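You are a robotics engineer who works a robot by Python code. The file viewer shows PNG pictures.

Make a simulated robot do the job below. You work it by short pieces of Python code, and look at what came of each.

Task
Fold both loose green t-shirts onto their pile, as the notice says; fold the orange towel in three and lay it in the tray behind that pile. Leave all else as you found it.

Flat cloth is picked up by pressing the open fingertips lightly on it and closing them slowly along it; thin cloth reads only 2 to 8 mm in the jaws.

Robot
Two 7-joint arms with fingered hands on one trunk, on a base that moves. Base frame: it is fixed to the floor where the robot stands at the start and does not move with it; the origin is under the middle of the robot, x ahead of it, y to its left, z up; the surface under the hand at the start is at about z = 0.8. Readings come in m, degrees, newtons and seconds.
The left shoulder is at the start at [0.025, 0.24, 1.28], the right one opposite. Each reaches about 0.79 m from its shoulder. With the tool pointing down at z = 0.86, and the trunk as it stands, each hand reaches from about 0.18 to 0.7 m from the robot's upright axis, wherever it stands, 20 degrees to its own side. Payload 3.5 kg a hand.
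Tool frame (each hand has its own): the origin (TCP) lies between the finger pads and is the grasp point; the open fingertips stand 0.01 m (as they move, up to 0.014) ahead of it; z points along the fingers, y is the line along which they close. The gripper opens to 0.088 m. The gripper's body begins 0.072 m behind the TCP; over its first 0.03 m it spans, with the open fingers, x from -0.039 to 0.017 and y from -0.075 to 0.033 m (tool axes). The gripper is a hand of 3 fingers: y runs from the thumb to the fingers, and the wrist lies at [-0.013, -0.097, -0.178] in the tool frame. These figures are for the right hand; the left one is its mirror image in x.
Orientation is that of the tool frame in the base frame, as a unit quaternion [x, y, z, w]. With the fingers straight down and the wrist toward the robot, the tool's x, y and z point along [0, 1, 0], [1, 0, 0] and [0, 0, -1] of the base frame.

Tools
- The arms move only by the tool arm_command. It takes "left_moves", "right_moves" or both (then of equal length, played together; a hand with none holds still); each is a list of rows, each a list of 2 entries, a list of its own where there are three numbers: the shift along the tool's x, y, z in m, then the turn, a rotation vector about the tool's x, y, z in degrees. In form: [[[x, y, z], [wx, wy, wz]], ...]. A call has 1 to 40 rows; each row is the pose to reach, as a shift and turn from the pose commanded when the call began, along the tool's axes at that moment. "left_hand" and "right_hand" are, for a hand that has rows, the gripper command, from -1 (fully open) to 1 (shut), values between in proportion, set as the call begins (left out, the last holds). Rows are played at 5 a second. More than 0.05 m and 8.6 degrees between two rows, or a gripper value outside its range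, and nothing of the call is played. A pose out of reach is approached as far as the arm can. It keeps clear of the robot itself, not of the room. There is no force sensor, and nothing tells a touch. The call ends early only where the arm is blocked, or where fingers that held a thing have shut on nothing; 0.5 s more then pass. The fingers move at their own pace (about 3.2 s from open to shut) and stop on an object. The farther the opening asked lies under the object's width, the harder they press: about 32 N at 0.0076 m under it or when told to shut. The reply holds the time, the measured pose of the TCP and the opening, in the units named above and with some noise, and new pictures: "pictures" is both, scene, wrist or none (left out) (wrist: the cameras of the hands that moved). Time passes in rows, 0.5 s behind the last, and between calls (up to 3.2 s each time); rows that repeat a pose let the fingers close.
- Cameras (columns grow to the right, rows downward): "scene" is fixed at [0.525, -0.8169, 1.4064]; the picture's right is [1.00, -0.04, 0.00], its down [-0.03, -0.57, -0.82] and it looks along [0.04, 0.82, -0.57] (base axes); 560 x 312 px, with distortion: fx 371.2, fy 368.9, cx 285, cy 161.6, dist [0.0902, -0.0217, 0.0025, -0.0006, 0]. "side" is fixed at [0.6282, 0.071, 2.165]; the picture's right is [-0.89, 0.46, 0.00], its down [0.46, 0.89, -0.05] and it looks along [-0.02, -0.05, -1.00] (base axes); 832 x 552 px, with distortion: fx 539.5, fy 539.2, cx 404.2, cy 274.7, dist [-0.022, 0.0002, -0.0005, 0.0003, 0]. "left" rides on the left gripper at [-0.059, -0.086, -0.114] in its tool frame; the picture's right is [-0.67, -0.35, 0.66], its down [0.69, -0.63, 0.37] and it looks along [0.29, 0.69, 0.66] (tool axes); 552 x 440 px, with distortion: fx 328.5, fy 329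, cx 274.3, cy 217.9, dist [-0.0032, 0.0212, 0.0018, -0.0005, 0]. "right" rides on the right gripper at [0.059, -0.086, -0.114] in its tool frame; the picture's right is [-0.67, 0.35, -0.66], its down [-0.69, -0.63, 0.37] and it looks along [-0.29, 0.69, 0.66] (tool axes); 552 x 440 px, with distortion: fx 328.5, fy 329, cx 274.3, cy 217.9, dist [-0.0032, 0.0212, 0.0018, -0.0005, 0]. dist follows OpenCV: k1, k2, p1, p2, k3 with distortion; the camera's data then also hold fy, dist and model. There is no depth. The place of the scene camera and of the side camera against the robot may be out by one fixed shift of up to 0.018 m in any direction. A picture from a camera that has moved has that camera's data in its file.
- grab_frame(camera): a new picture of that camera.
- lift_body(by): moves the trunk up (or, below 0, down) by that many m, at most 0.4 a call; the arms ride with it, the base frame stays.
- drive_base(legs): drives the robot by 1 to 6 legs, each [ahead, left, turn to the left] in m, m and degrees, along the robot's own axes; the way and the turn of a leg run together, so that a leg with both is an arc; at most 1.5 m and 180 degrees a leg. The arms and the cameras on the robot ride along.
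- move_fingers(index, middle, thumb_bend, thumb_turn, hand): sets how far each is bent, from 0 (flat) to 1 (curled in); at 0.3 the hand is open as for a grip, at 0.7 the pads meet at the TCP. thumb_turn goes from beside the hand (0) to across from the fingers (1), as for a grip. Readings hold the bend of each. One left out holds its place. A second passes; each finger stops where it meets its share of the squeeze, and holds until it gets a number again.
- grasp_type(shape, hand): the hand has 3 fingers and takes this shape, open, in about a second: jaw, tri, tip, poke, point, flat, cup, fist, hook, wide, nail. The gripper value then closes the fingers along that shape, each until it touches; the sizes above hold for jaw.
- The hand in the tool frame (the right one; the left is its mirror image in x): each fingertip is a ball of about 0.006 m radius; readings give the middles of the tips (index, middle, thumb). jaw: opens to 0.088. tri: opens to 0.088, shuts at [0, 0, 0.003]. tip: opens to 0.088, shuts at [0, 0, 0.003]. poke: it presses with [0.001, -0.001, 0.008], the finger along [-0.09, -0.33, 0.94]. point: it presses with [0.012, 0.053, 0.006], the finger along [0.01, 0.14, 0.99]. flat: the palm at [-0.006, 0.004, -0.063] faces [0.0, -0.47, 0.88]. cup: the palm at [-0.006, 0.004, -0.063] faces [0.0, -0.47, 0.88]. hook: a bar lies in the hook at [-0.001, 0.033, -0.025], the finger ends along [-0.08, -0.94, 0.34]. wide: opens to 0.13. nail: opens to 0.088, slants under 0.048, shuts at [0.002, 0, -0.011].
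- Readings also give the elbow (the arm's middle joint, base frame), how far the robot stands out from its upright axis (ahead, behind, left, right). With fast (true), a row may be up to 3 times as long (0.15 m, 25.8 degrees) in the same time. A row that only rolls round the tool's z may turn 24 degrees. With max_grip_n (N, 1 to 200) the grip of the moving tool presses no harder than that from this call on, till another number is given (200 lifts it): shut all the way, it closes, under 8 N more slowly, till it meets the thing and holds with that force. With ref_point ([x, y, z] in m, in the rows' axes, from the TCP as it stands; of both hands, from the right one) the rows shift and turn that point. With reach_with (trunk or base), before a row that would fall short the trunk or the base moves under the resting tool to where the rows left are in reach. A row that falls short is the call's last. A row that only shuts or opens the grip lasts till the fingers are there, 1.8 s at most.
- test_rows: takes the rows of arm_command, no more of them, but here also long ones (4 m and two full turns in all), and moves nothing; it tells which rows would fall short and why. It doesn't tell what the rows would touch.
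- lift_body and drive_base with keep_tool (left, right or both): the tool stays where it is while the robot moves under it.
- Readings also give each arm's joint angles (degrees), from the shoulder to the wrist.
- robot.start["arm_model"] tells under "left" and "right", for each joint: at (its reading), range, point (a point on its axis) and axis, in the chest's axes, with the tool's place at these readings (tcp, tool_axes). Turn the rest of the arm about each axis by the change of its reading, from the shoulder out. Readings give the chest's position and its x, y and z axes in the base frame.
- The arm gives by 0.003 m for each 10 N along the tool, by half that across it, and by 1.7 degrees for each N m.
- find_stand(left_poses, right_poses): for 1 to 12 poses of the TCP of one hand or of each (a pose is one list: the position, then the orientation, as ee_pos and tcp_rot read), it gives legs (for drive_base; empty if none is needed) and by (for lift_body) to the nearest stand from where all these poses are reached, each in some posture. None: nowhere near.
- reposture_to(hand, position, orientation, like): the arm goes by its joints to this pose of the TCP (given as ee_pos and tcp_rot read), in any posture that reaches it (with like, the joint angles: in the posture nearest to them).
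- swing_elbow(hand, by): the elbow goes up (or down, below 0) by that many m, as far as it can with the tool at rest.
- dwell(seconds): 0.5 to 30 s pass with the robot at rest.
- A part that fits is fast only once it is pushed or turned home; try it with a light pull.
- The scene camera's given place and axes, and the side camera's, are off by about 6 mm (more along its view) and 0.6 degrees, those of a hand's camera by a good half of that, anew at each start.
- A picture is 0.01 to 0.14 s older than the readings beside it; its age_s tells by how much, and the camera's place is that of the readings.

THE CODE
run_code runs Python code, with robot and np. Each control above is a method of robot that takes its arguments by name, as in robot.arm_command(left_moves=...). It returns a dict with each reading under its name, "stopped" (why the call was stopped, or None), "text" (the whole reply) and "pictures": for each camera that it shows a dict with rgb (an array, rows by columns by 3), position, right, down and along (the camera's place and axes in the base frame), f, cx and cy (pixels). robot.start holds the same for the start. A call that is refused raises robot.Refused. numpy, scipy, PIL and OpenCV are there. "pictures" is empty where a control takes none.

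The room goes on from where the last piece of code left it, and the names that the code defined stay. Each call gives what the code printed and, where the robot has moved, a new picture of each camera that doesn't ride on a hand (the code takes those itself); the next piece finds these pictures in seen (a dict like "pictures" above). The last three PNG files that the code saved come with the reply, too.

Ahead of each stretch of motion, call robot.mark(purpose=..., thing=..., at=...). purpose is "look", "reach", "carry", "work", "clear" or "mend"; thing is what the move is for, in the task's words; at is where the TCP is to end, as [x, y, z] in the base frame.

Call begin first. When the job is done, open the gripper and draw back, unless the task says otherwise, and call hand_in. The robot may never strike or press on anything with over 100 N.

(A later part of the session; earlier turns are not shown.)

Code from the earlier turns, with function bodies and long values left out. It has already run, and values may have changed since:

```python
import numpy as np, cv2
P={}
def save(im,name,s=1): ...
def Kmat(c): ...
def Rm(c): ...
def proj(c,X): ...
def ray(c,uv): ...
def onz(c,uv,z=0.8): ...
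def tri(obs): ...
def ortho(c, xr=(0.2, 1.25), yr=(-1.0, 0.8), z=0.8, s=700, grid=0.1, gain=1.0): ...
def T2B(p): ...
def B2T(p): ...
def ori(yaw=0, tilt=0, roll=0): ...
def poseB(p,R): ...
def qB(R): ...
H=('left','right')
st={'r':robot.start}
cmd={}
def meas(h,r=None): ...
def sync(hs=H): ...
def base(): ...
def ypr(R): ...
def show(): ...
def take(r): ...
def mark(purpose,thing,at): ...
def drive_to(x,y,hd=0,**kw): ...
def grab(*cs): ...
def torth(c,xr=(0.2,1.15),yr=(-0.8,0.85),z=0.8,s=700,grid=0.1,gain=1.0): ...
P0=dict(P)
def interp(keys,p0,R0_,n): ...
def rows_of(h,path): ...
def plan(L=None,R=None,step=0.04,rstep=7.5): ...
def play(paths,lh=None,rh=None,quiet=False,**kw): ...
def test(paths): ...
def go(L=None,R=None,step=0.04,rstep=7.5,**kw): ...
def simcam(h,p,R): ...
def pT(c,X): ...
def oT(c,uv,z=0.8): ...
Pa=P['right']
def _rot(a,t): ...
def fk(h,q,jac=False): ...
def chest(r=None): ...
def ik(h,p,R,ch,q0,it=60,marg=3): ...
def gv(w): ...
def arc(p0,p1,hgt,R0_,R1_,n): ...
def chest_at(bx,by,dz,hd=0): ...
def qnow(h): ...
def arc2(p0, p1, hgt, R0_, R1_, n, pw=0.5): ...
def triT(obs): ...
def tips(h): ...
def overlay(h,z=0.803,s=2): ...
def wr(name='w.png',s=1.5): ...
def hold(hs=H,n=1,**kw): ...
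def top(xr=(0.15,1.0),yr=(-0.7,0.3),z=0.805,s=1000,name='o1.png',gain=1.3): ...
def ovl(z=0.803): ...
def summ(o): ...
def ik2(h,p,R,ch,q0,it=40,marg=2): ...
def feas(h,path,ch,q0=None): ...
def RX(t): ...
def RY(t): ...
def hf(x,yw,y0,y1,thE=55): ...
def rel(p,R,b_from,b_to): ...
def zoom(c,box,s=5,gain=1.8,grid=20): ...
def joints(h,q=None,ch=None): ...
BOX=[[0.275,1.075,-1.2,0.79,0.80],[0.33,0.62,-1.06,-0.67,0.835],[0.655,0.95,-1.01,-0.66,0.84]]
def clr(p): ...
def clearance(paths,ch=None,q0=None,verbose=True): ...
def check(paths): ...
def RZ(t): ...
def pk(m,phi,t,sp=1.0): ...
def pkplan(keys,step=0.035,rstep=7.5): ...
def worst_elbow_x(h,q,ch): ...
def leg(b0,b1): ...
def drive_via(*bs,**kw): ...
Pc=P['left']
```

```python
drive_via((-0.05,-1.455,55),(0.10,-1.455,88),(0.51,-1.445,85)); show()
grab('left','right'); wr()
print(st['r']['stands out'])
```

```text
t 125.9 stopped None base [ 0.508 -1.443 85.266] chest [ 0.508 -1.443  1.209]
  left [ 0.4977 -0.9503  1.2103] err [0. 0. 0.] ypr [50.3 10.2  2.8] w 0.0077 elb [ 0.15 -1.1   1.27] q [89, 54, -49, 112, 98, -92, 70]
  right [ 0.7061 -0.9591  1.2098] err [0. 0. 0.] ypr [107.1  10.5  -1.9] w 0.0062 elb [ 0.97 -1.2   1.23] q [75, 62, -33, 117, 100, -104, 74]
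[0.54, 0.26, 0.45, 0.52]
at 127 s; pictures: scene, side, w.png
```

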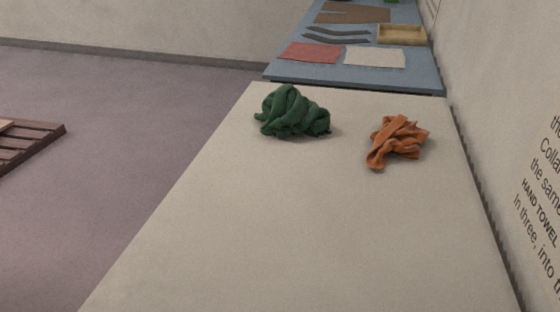

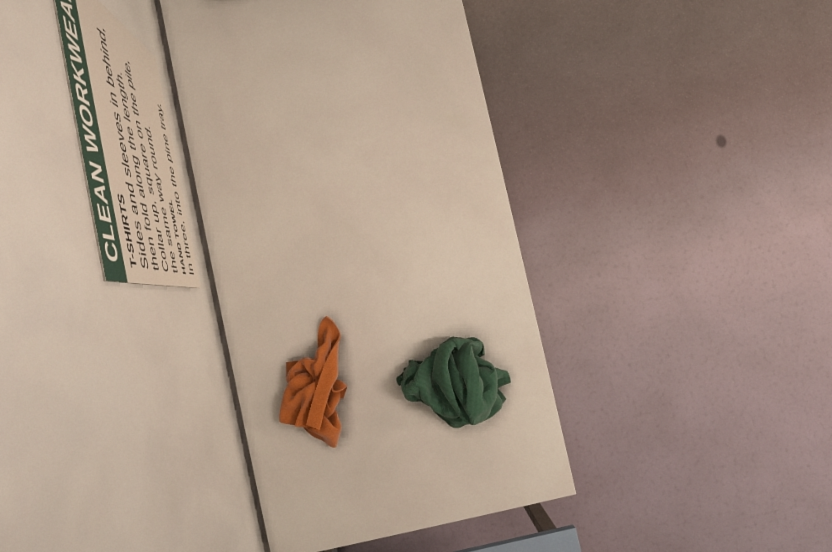

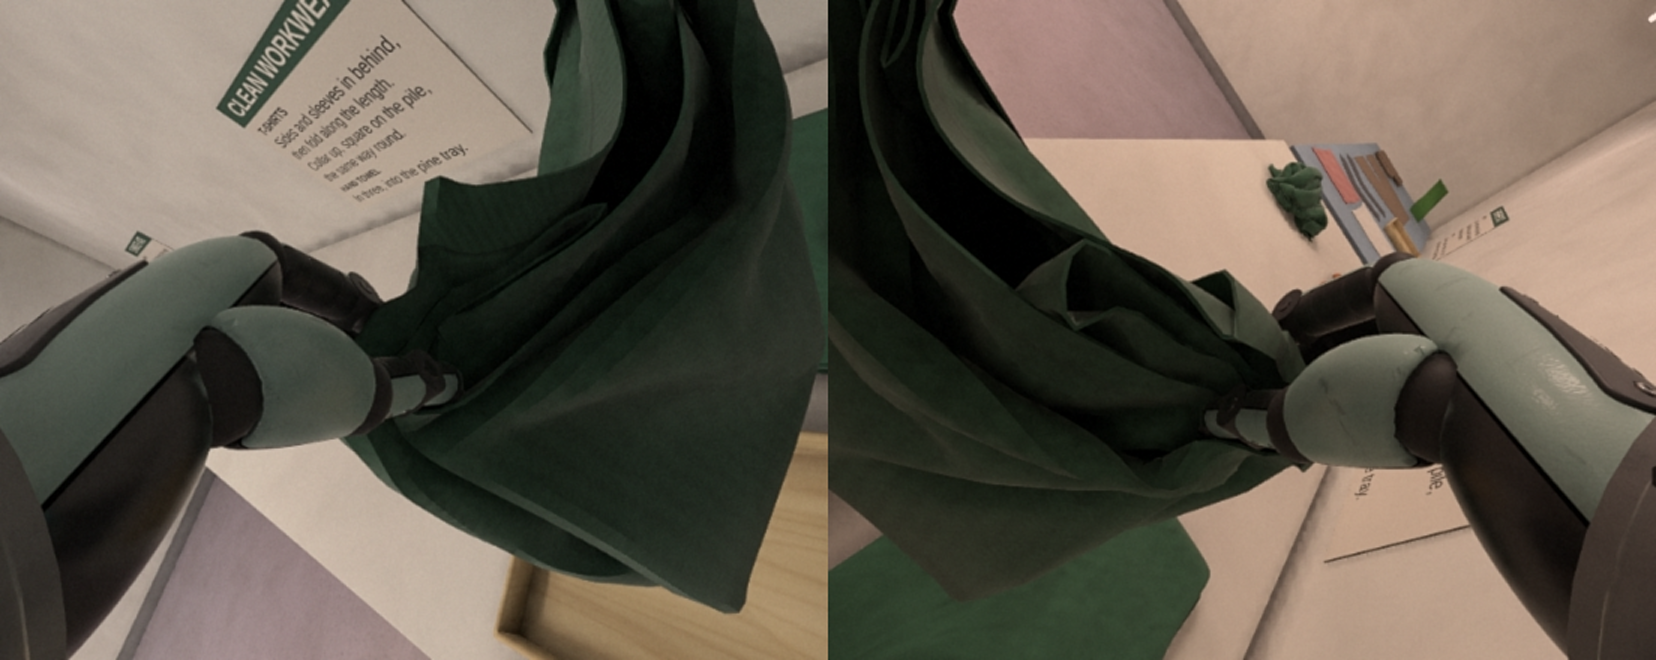

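```python
print('pile far fold corner',triT([(P['right'],(234.5,346)),(Pa,(146,9))]))
print('pile collar corners',triT([(Pc,(240,334)),(Pa,(277,63))]),triT([(Pc,(310,418)),(Pa,(313,168))]))
for z in (0.895,0.905): print('bottom corners',oT(P['left'],(492,408),z),oT(P['right'],(87,400),z))
for t in (10,20,35):
  for yt in (-0.715,):
    keys=[([0.799,yt,1.175],1,t),([0.799,yt,1.125],1,t),([0.803,-0.80,1.06],1,max(t-5,12)),([0.808,-0.90,0.965],1,18),([0.813,-0.974,0.856],1,18)]
    pl=pkplan(keys,step=[0.045,0.025,0.025,0.025,0.025]); print(t,len(pl['left']),check(pl))
    o=feas('right',pl['right'],chest(),qnow('right')); print(max(worst_elbow_x('right',x[1],chest()) for x in o), min(x[1][3] for x in o), min(x[1][3] for x in feas('left',pl['left'],chest(),qnow('left'))))
```

```text
pile far fold corner (array([ 0.8743, -0.6599,  0.8487]), [array([10.6,  1. ]), array([ 3.6, 15.3])])
pile collar corners (array([ 0.9463, -0.9829,  0.8282]), [array([-0.6, -0.4]), array([-0.3,  0.8])]) (array([ 0.6683, -0.9888,  0.8226]), [array([-5.1, -4.2]), array([-1.2,  4.9])])
bottom corners [ 0.4722 -0.9246  0.895 ] [ 0.7444 -0.9204  0.895 ]
bottom corners [ 0.4723 -0.9282  0.905 ] [ 0.7428 -0.9243  0.905 ]
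 clear left {'elbow': 0.176, 'fore': 0.132, 'wrist': 0.111, 'cam': 0.095} ikerr 0.0446
 clear right {'elbow': 0.061, 'fore': 0.067, 'wrist': 0.048, 'cam': 0.096} ikerr 0.1156
left hand would fall short: row 7, 8, 9, 10, 11, 12 (row 7: the arm is stretched; short by 0.012 m and 0.0 degrees; another posture of the arm reaches the last pose; with reach_with the robot looks for a place from which the rows are in reach)
right hand would fall short: row 8, 9, 10 (row 8: the arm is stretched; short by 0.027 m and 1.0 degrees; another posture of the arm reaches the last pose; with reach_with the robot looks for a place from which the rows are in reach)
left 
10 27 False
0.9864125145949373 4.0 18.999999999124512
 clear left {'elbow': 0.246, 'fore': 0.15, 'wrist': 0.111, 'cam': 0.095} ikerr 0.1185
 clear right {'elbow': 0.052, 'fore': 0.054, 'wrist': 0.048, 'cam': 0.096} ikerr 0.0
left hand would fall short: row 8, 9, 10, 11 (row 8: the arm is stretched; short by 0.026 m and 1.0 degrees; another posture of the arm reaches the last pose; with reach_with the robot looks for a place from which the rows are in reach)
left 
20 27 False
1.03747828347917 18.690812396950868 4.0
 clear left {'elbow': 0.151, 'fore': 0.125, 'wrist': 0.111, 'cam': 0.095} ikerr 0.0
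 clear right {'elbow': 0.046, 'fore': 0.05, 'wrist': 0.048, 'cam': 0.096} ikerr 0.0
35 27 True
1.0374747689336457 46.61330829263509 25.236925146241333
at 127 s; pictures: scene, side
```

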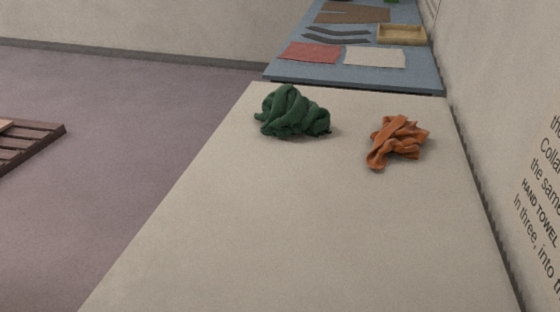

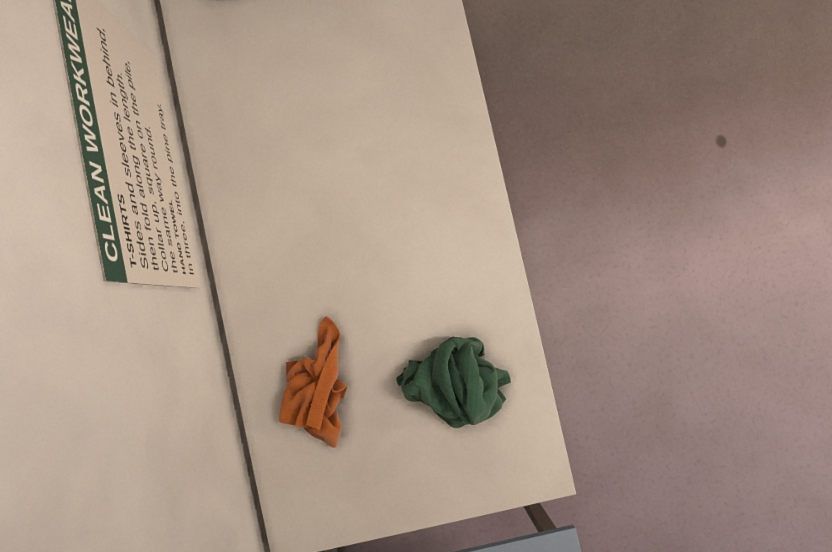

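```python
pl=pkplan([([0.70,-0.79,1.19],-1,30),([0.797,-0.708,1.17],1,42)],step=[0.035,0.022])
o=feas('right',pl['right'],chest(),qnow('right')); print(max(worst_elbow_x('right',x[1],chest()) for x in o))
if check(pl):
    play(pl,pictures='wrist'); wr(); top(xr=(0.5,1.1),yr=(-0.9,-0.4),z=0.87,s=1400)
```

```text
0.99091272151623
 clear left {'elbow': 0.318, 'fore': 0.334, 'wrist': 0.346, 'cam': 0.306} ikerr 0.0
 clear right {'elbow': 0.06, 'fore': 0.083, 'wrist': 0.063, 'cam': 0.165} ikerr 0.0
t 130.3 stopped None base [ 0.508 -1.443 85.266] chest [ 0.508 -1.442  1.209]
  left [ 0.6931 -0.7139  1.1708] err [0.0005 0.0004 0.0008] ypr [63.5 38.3 22.7] w 0.0071 elb [ 0.41 -1.09  1.22] q [97, 3, -61, 32, 24, -38, 52]
  right [ 0.9007 -0.7008  1.169 ] err [-0.0007  0.0009 -0.001 ] ypr [107.7  43.8 -14.5] w 0.0056 elb [ 0.91 -1.17  1.15] q [66, 43, -14, 50, 93, -39, -41]
at 131 s; pictures: scene, side, w.png, o1.png
```

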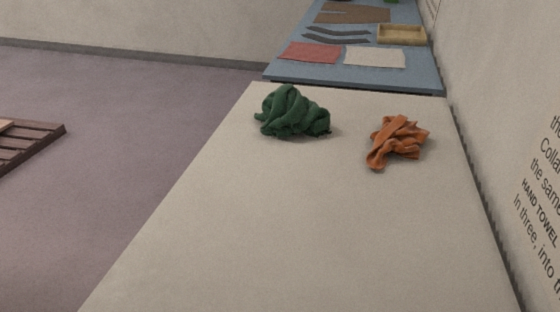

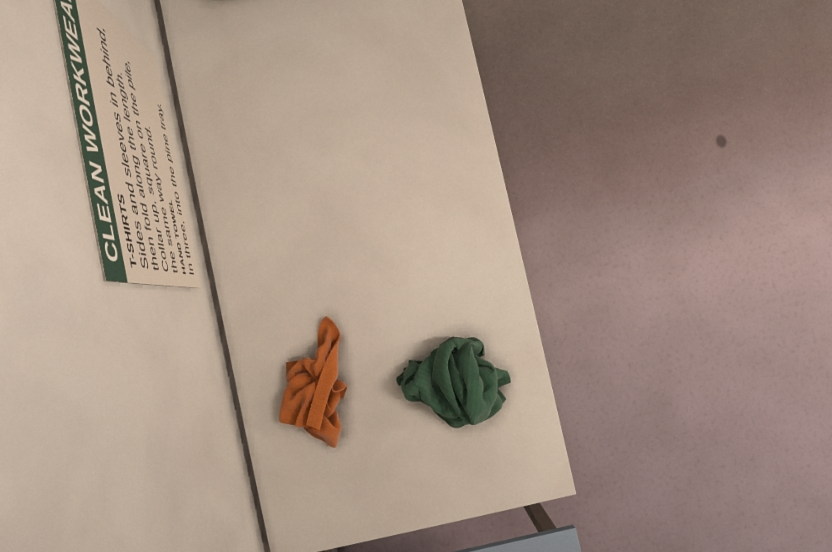

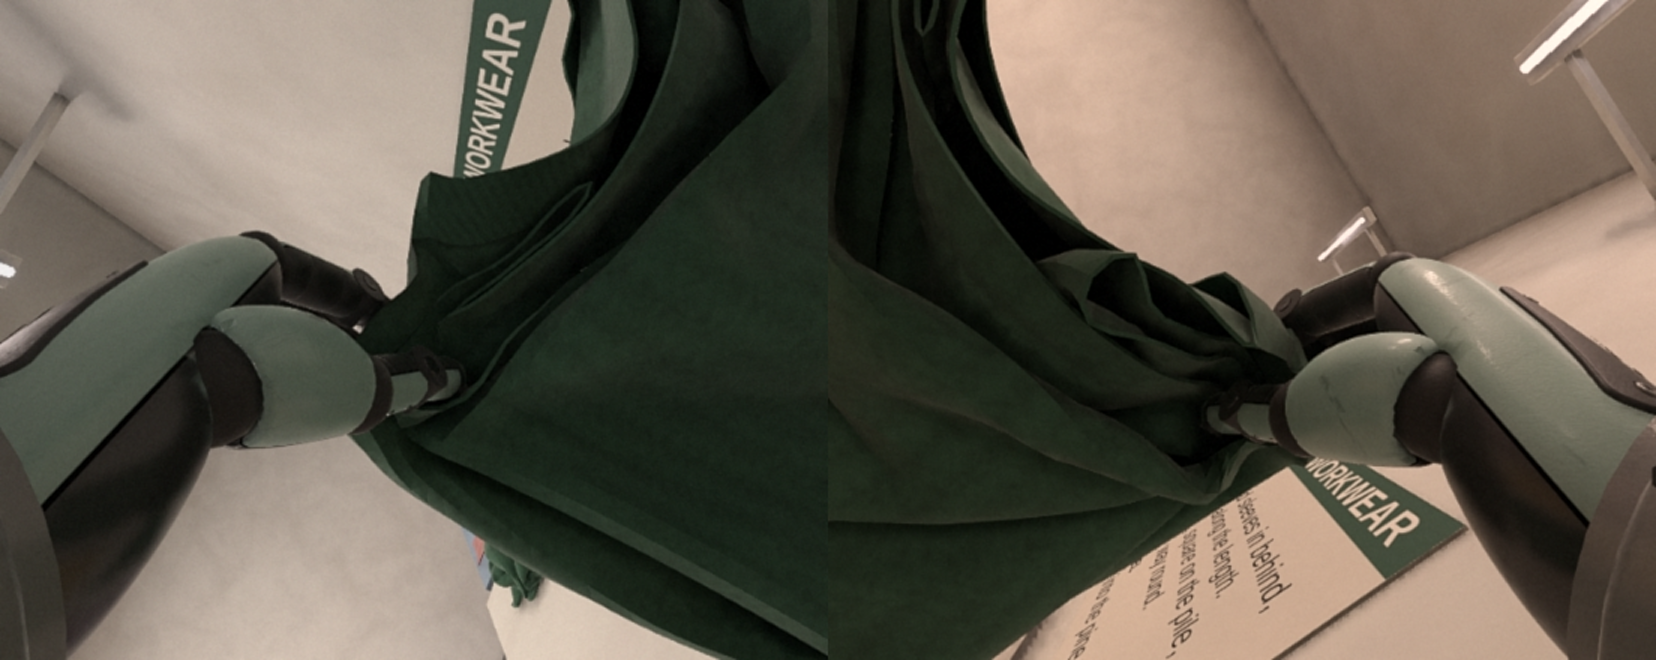

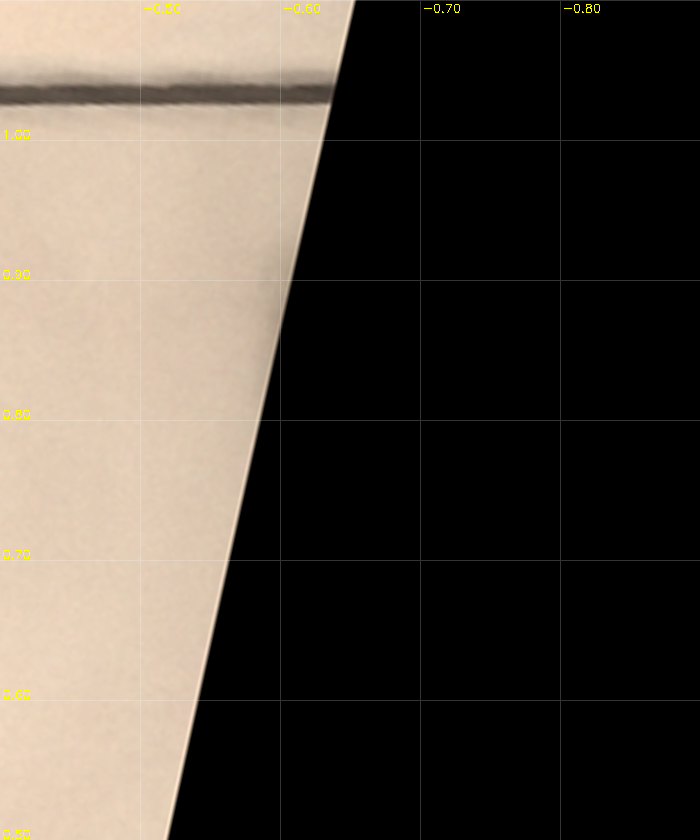

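```python
pl=pkplan([([0.797,-0.708,1.12],1,42),([0.80,-0.76,1.075],1,36),([0.803,-0.83,1.02],1,27)],step=[0.017,0.022,0.024])
if check(pl):
    play(pl,pictures='wrist'); wr()
    pl=pkplan([([0.807,-0.90,0.945],1,18),([0.811,-0.95,0.885],1,14),([0.813,-0.972,0.856],1,14)],step=[0.026,0.02,0.012])
    check(pl); o=feas('right',pl['right'],chest(),qnow('right')); print([(round(float(x[2][0]),2),round(float(worst_elbow_x('right',x[1],chest())),2)) for x in o])
```

```text
clear left {'elbow': 0.217, 'fore': 0.223, 'wrist': 0.239, 'cam': 0.196} ikerr 0.0
 clear right {'elbow': 0.048, 'fore': 0.052, 'wrist': 0.058, 'cam': 0.159} ikerr 0.0
t 138.4 stopped None base [ 0.508 -1.443 85.266] chest [ 0.509 -1.443  1.209]
  left [ 0.6974 -0.8353  1.0202] err [-0.0012  0.001   0.0002] ypr [59.1 27.8 15.2] w 0.0071 elb [ 0.35 -1.09  1.12] q [75, 8, -61, 69, 25, -67, 69]
  right [ 0.9064 -0.8238  1.0198] err [-0.001  -0.0001 -0.0002] ypr [110.8  30.7  -9.9] w 0.0056 elb [ 0.98 -1.28  1.08] q [37, 54, -16, 82, 82, -40, -14]
 clear left {'elbow': 0.156, 'fore': 0.13, 'wrist': 0.116, 'cam': 0.104} ikerr 0.0
 clear right {'elbow': 0.031, 'fore': 0.038, 'wrist': 0.048, 'cam': 0.102} ikerr 0.0
[(0.99, 1.02), (0.99, 1.02), (0.99, 1.03), (0.99, 1.03), (0.99, 1.03), (0.99, 1.03), (0.99, 1.03), (0.99, 1.04), (0.98, 1.04), (0.98, 1.04), (0.98, 1.04), (0.97, 1.04)]
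at 139 s; pictures: scene, side, w.png
```

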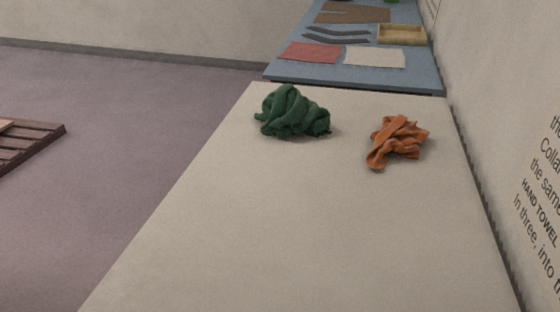

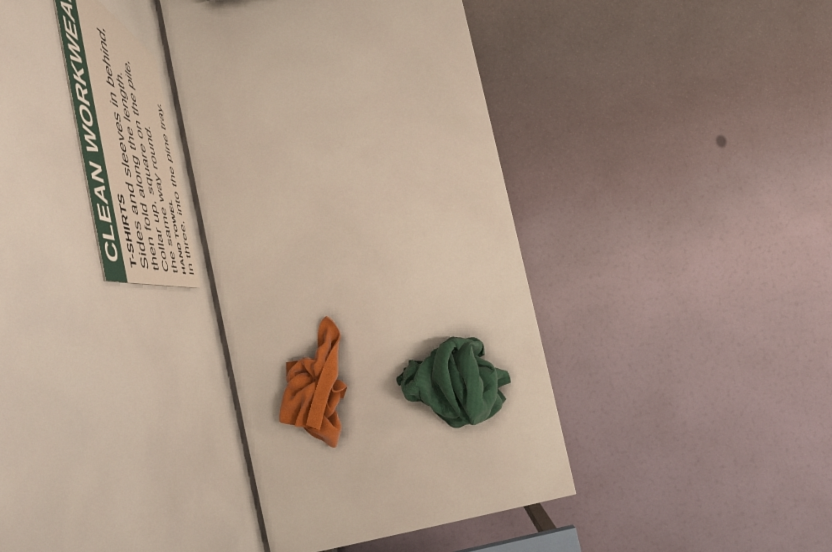

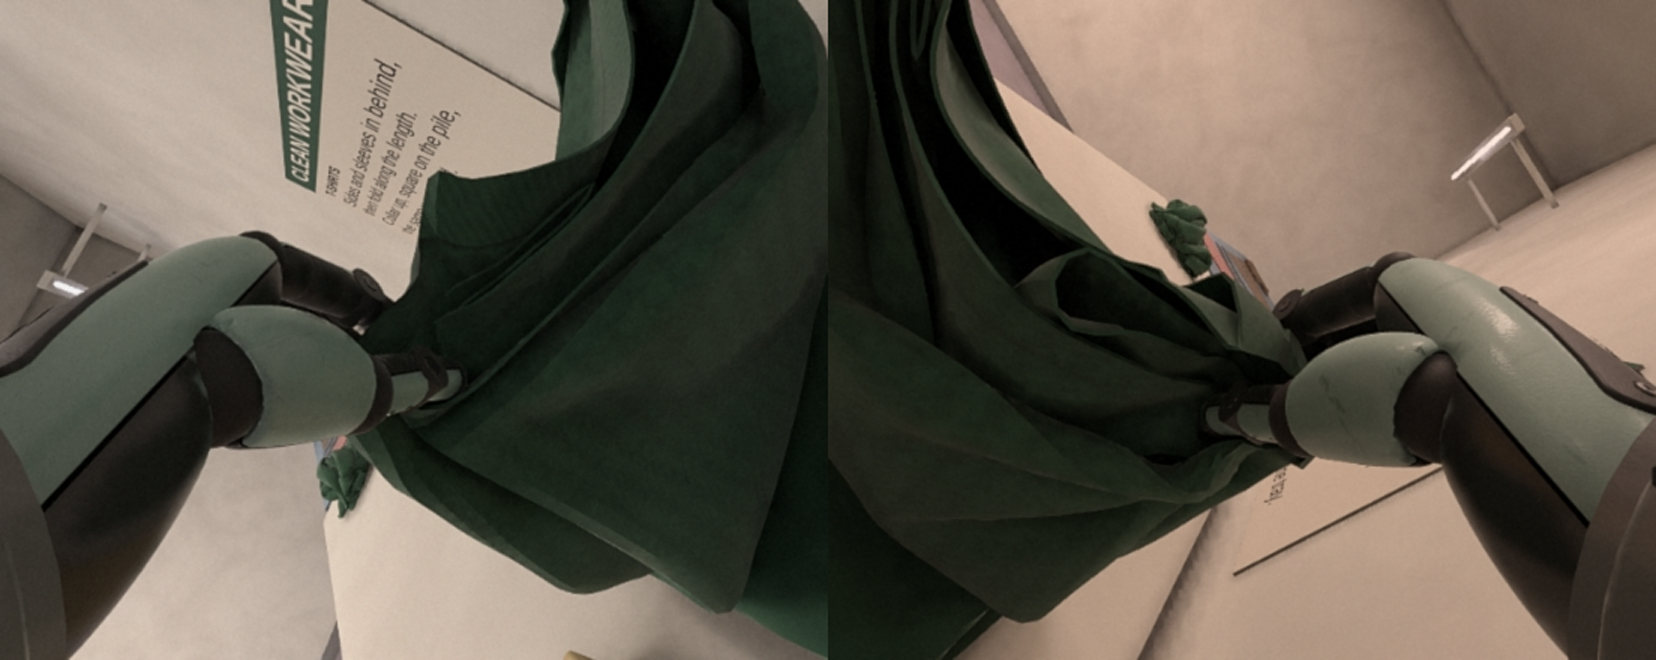

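```python
play(pl,pictures='wrist'); wr()
grab('side'); save(zoom(P['side'],(150,0,330,60),6,1.5),'a.png')
```

```text
t 141.4 stopped None base [ 0.508 -1.443 85.266] chest [ 0.508 -1.445  1.209]
  left [ 0.7075 -0.9775  0.8576] err [-0.0011  0.0008  0.0016] ypr [56.8 17.5  8.1] w 0.0071 elb [ 0.35 -1.15  1.02] q [56, 2, -70, 78, 18, -75, 82]
  right [ 0.9167 -0.9667  0.857 ] err [-0.0007 -0.001   0.001 ] ypr [112.3  18.9  -5.3] w 0.0062 elb [ 1.   -1.39  1.04] q [10, 58, -16, 94, 80, -33, -15]
at 141 s; pictures: scene, side, w.png, a.png
```

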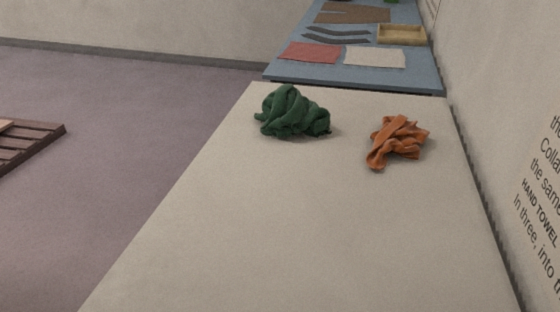

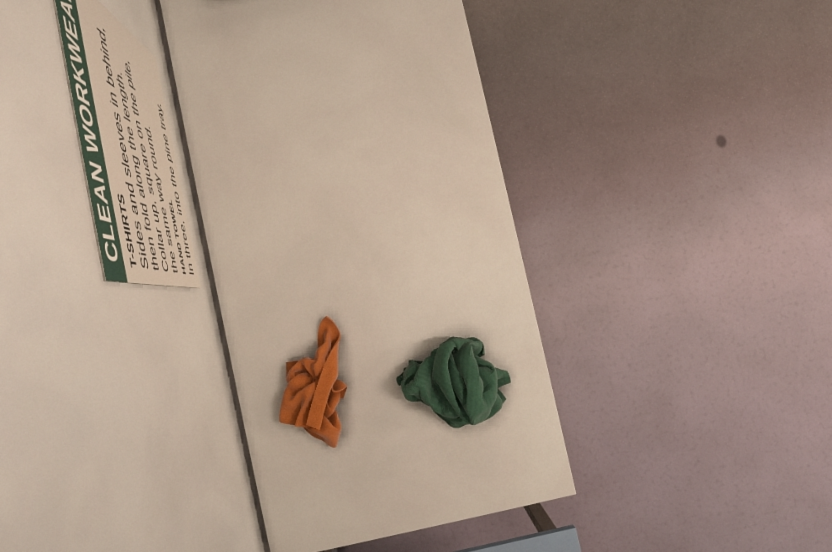

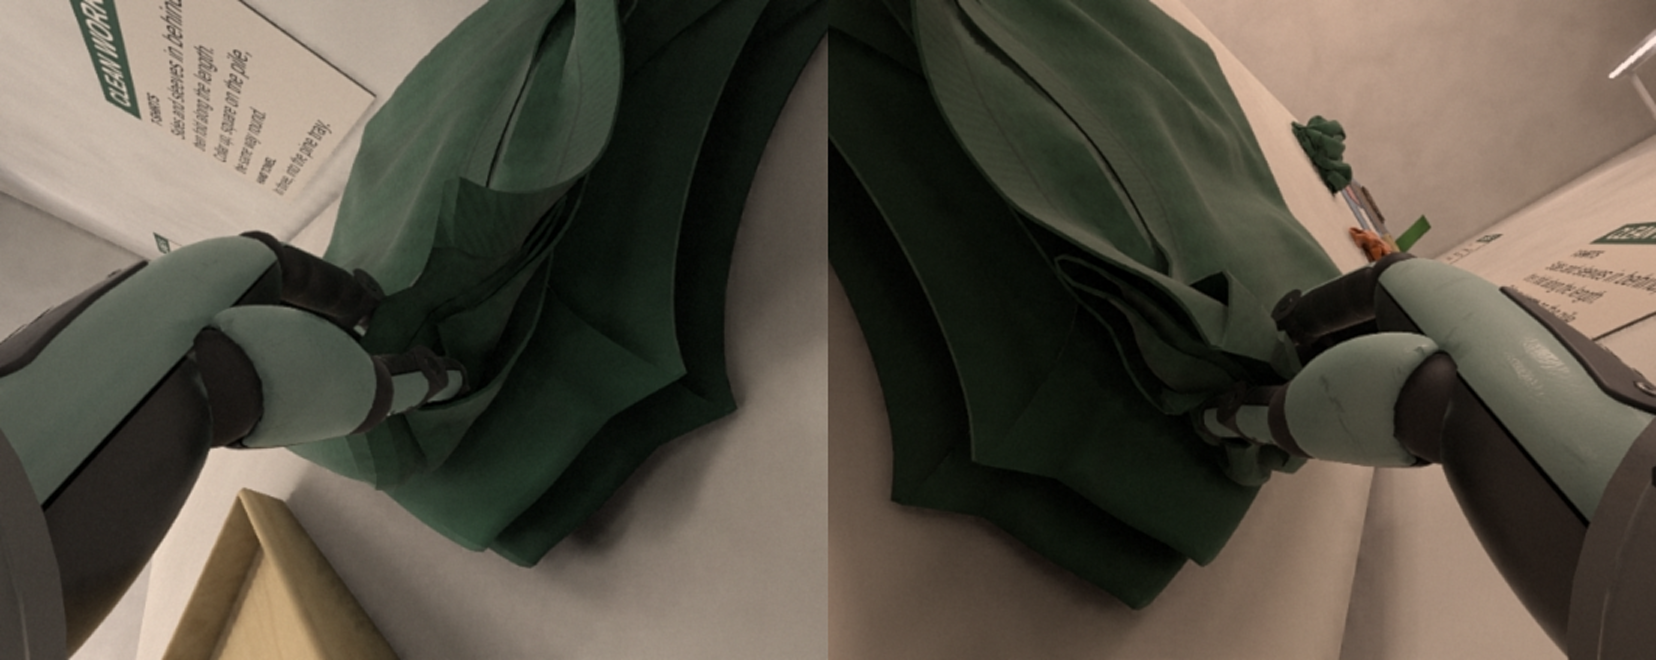

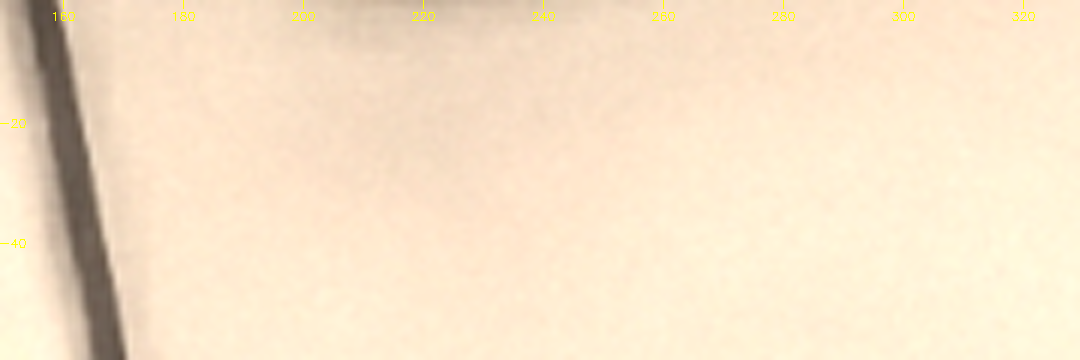

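```python
L_,R_=P['left'],P['right']
print('near collar tip',triT([(L_,(457,250)),(Pa,(310.5,147))]),'far tip',triT([(R_,(97,307)),(Pa,(291,94))]))
print('near corner',triT([(L_,(321,367)),(Pa,(313,168))]),'far corner',triT([(R_,(253,377)),(Pa,(277,63))]))
for z in(0.845,0.855,0.865):print(z,oT(L_,(243,86),z),oT(R_,(256,33),z))
print(tips('left').mean(0),tips('right').mean(0))
```

```text
near collar tip (array([ 0.7421, -1.0256,  0.8168]), [array([0.8, 4. ]), array([-0. , -0.7])]) far tip (array([ 0.8874, -1.0172,  0.8168]), [array([-13.1,  -5.7]), array([-0.7, -2. ])])
near corner (array([ 0.6772, -0.9883,  0.8294]), [array([-0.1,  2.3]), array([-0.2, -0.4])]) far corner (array([ 0.9488, -0.9808,  0.8329]), [array([-8.1, -2.4]), array([ 0.1, -1.7])])
0.845 [ 1.0566 -0.4572  0.845 ] [ 0.5698 -0.4951  0.845 ]
0.855 [ 1.0152 -0.5337  0.855 ] [ 0.6083 -0.5655  0.855 ]
0.865 [ 0.9739 -0.6102  0.865 ] [ 0.6468 -0.6359  0.865 ]
[ 0.7188 -0.9658  0.8607] [ 0.9104 -0.9539  0.8586]
at 141 s; pictures: none, as the robot has not moved
```

```python
pL,RL=cmd['left'];pR,RR=cmd['right']
pl=plan(L=[(pL+[-0.008,-0.03,0.018],RL),(pL+[-0.03,-0.035,0.07],RL),([0.57,-0.98,1.06],ori(55,5))],R=[(pR+[0.0,-0.03,0.018],RR),(pR+[-0.025,-0.03,0.07],RR),([0.77,-0.96,1.06],ori(85,5))],step=[0.015,0.03,0.04])
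o=feas('right',pl['right'],chest(),qnow('right')); print([(round(float(x[2][0]),2),round(float(worst_elbow_x('right',x[1],chest())),2)) for x in o])
if check(pl):
    mark('clear','t-shirt on the pile',[0.57,-0.98,1.06])
    hold(lh=gv(0.066),rh=gv(0.066),quiet=True)
    play(pl,pictures='wrist'); wr()
    save(np.hstack([torth(P[h],xr=(0.55,1.1),yr=(-1.12,-0.55),z=0.85,s=1200,gain=1.5) for h in H]),'o1.png')
```

```text
[(1.0, 1.04), (1.0, 1.04), (1.01, 1.05), (1.01, 1.05), (1.01, 1.05), (1.0, 1.05), (1.0, 1.04), (0.99, 1.03), (0.97, 1.02), (0.95, 1.0)]
 clear left {'elbow': 0.151, 'fore': 0.138, 'wrist': 0.125, 'cam': 0.11} ikerr 0.0
 clear right {'elbow': 0.012, 'fore': 0.028, 'wrist': 0.048, 'cam': 0.111} ikerr 0.0
t 146.5 stopped None base [ 0.508 -1.443 85.266] chest [ 0.507 -1.444  1.209]
  left [ 0.5687 -0.9781  1.0596] err [-0.0013  0.0019 -0.0004] ypr [55.   5.2  0. ] w 0.0676 elb [ 0.27 -1.11  1.06] q [58, 18, -35, 112, 74, -121, 78]
  right [ 0.7686 -0.9592  1.0597] err [-0.0014  0.0008 -0.0003] ypr [85.   4.9  0. ] w 0.0667 elb [ 0.97 -1.24  1.11] q [48, 56, -27, 121, 80, -113, 90]
at 147 s; pictures: scene, side, w.png, o1.png
```

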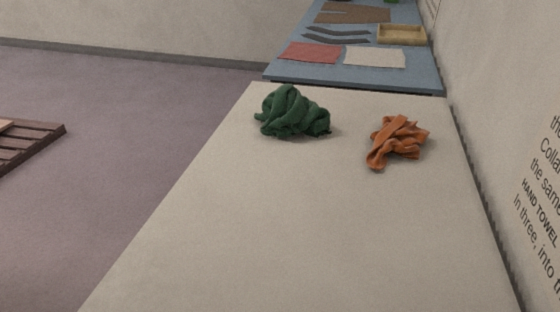

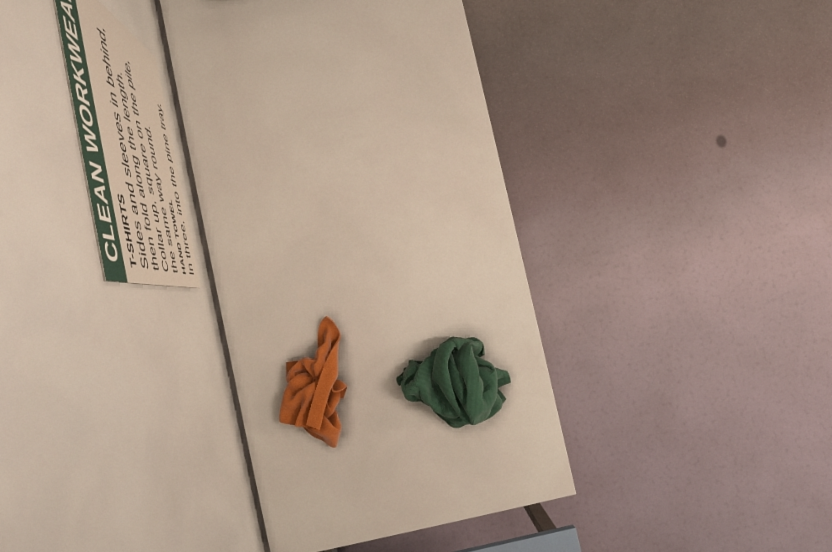

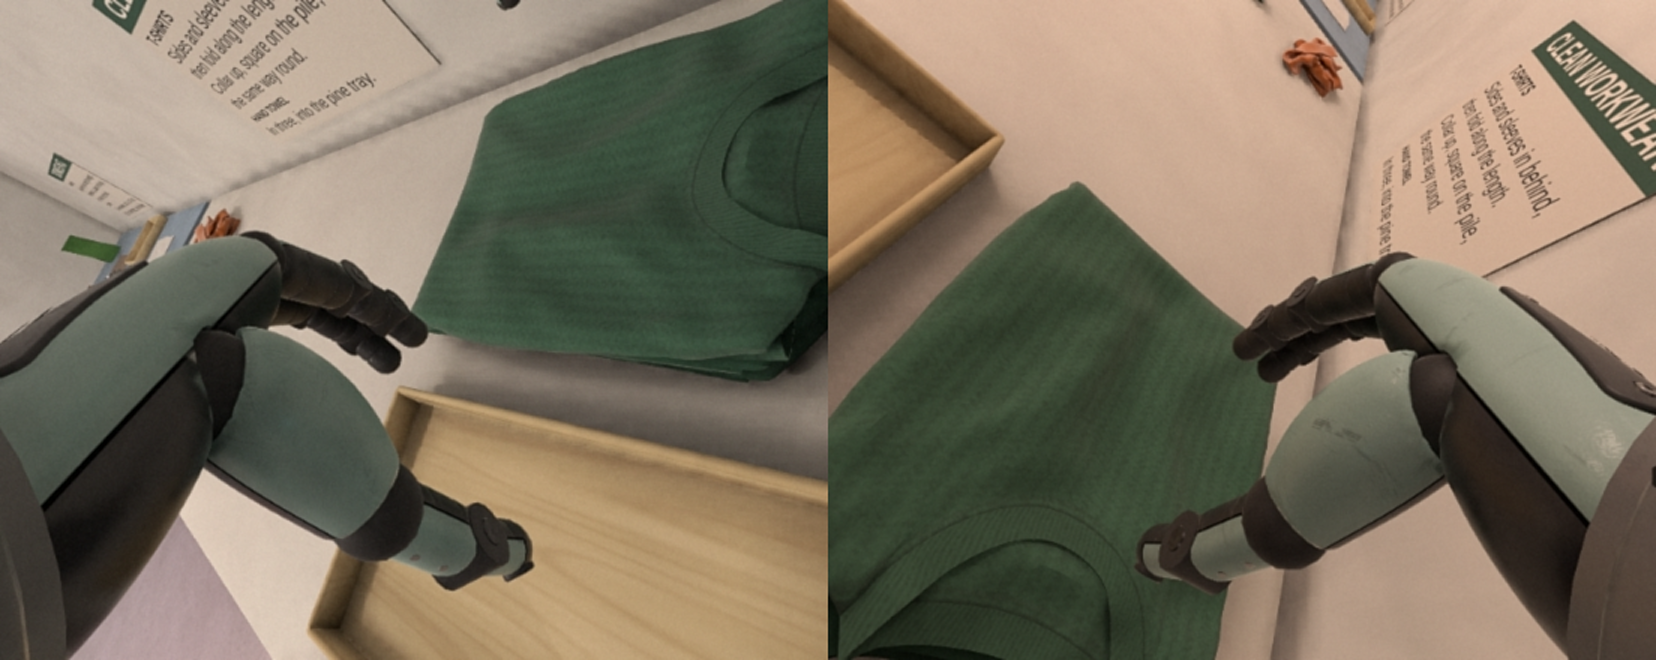

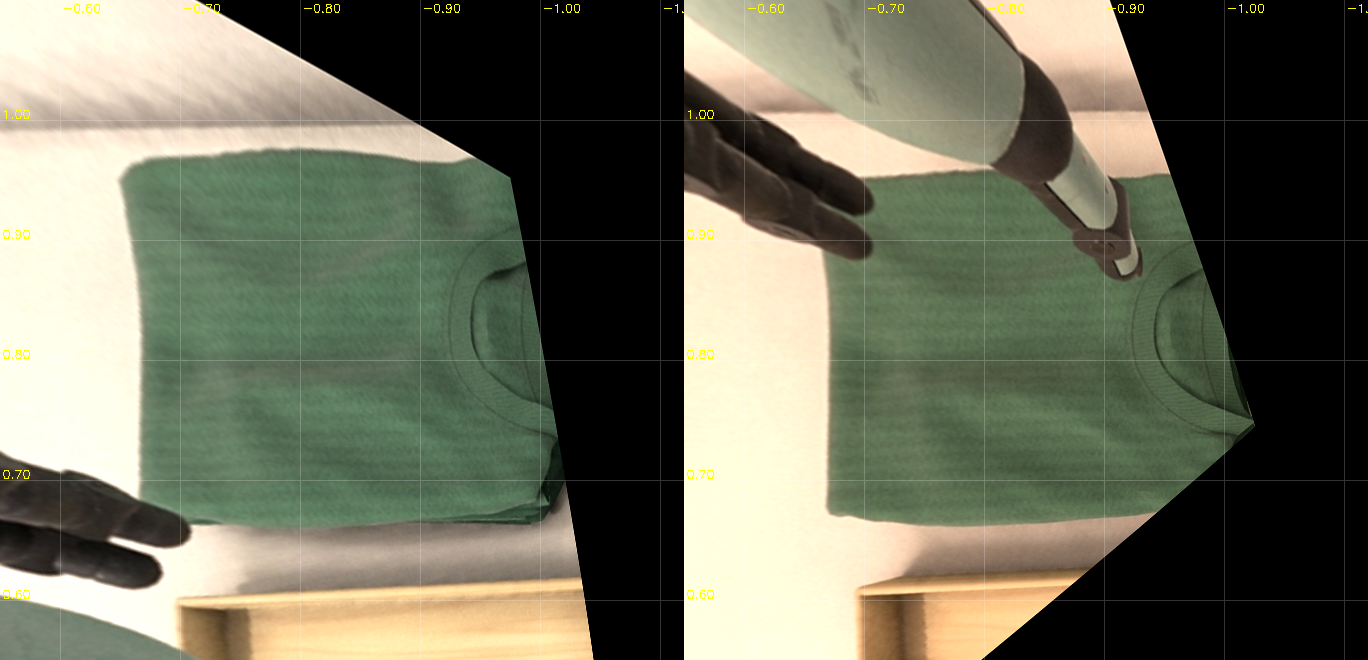

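```python
Pd,Pe=P['left'],P['right']
print('tray top corners',oT(Pd,[(266.5,258.5),(205,419.5)],0.833),oT(Pe,(117,93),0.833),oT(Pc,(341,400),0.833))
print(triT([(Pd,(266.5,258.5)),(Pe,(117,93))]))
print('shirt1 fold corner',triT([(Pd,(274,208)),(Pe,(166,121.5))]),'neck',triT([(Pd,(482,118)),(Pe,(133,360))]))
BOX[1]=[0.33,0.62,-1.065,-0.668,0.835]; BOX[2]=[0.655,0.97,-1.03,-0.65,0.875]
mark('reach','crumpled green t-shirt',[0.42,0.45,1.06])
drive_via((0.08,-1.455,88),(-0.07,-1.44,50),(-0.10,-1.05,15),(-0.08,0.0,0),(-0.06,0.50,0)); show()
grab('left','right','scene','side'); wr()
```

```text
tray top corners [[ 0.6018 -0.6799  0.833 ]
 [ 0.359  -0.6916  0.833 ]] [ 0.6056 -0.6762  0.833 ] [ 0.6108 -1.0565  0.833 ]
(array([ 0.603 , -0.6661,  0.8228]), [array([-0.5, -0.1]), array([-0.3,  0.5])])
shirt1 fold corner (array([ 0.6746, -0.696 ,  0.8702]), [array([0.2, 0.1]), array([ 0.1, -0.3])]) neck (array([ 0.7883, -0.9577,  0.8784]), [array([-0.5,  0.1]), array([-0.2,  0.5])])
t 161.0 stopped None base [-0.079  0.5    1.266] chest [-0.084  0.5    1.209]
  left [0.3852 0.4854 1.059 ] err [0. 0. 0.] ypr [-29.2   5.    0.1] w 0.0676 elb [0.22 0.77 1.06] q [59, 18, -36, 112, 74, -121, 78]
  right [0.4239 0.2885 1.0599] err [0. 0. 0.] ypr [0.7 5.  0.1] w 0.0667 elb [0.17 0.05 1.11] q [48, 56, -27, 121, 80, -113, 90]
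at 161 s; pictures: scene, side, w.png
```

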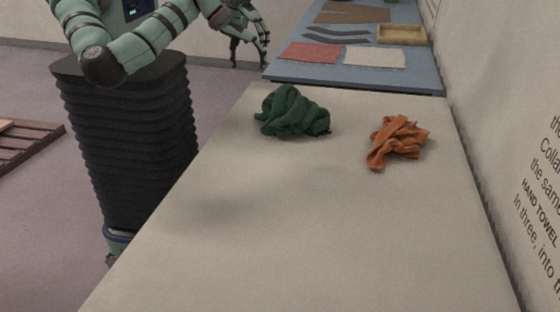

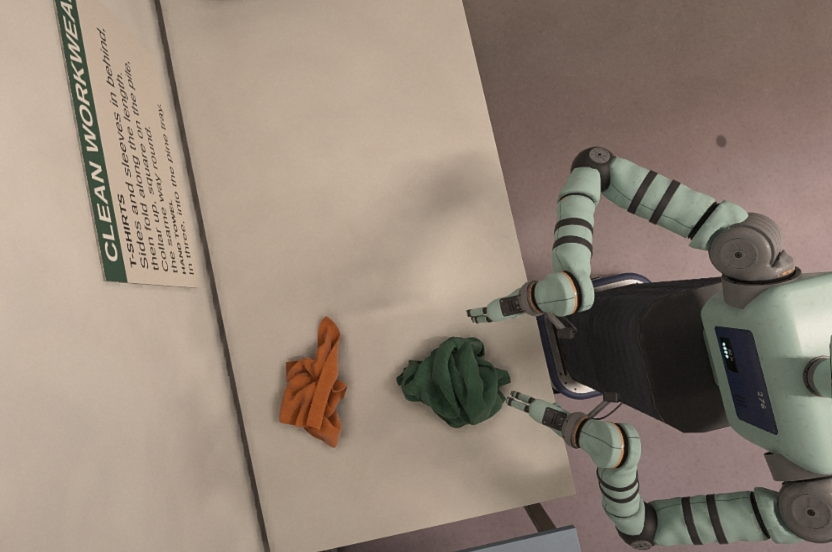

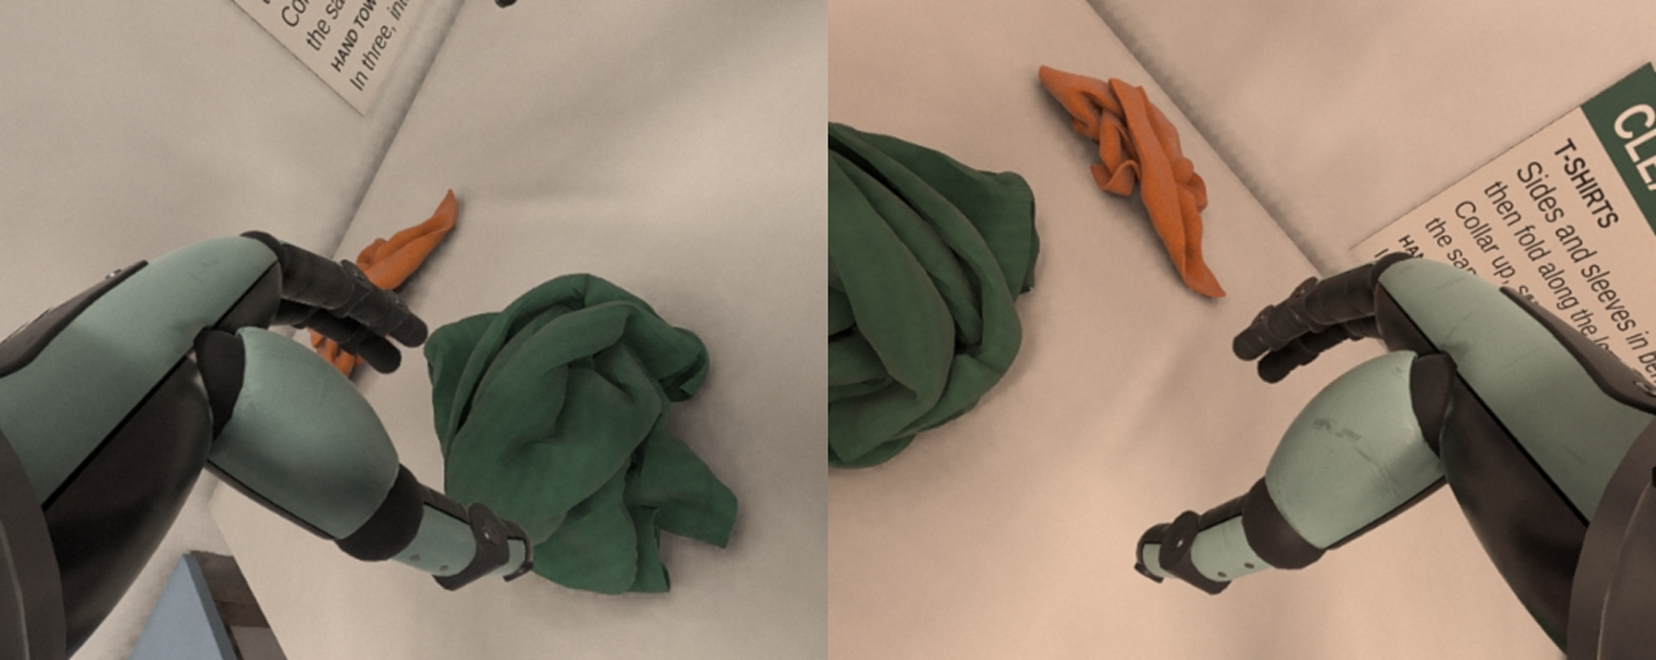

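```python
def avg(c,n=6):
    fs=[robot.grab_frame(camera=c)['pictures'][c] for _ in range(n)]
    o=dict(fs[-1]); o['rgb']=np.mean([f['rgb'] for f in fs],0).round().astype(np.uint8); P[c]=o; return o
def enh(c,box=None,s=3,grid=20,clip=3.0):
    im=c['rgb']; lab=cv2.cvtColor(np.clip(im*1.6,0,255).astype(np.uint8),cv2.COLOR_RGB2LAB)
    lab[...,0]=cv2.createCLAHE(clipLimit=clip,tileGridSize=(6,6)).apply(lab[...,0])
    o=dict(c);o['rgb']=cv2.cvtColor(lab,cv2.COLOR_LAB2RGB)
    return zoom(o,box or (0,0,im.shape[1],im.shape[0]),s,1.0,grid)
for c in('left','side','scene'): avg(c)
save(enh(P['left'],(270,170,510,410),4.5),'a.png')
save(np.hstack([enh(P['side'],(385,325,525,435),5),enh(P['scene'],(245,70,345,148),550/78)[:550]]),'b.png')
save(enh(P0['left'],(215,135,410,350),4.5),'c.png')
```

```text
at 161 s; pictures: a.png, b.png, c.png
```

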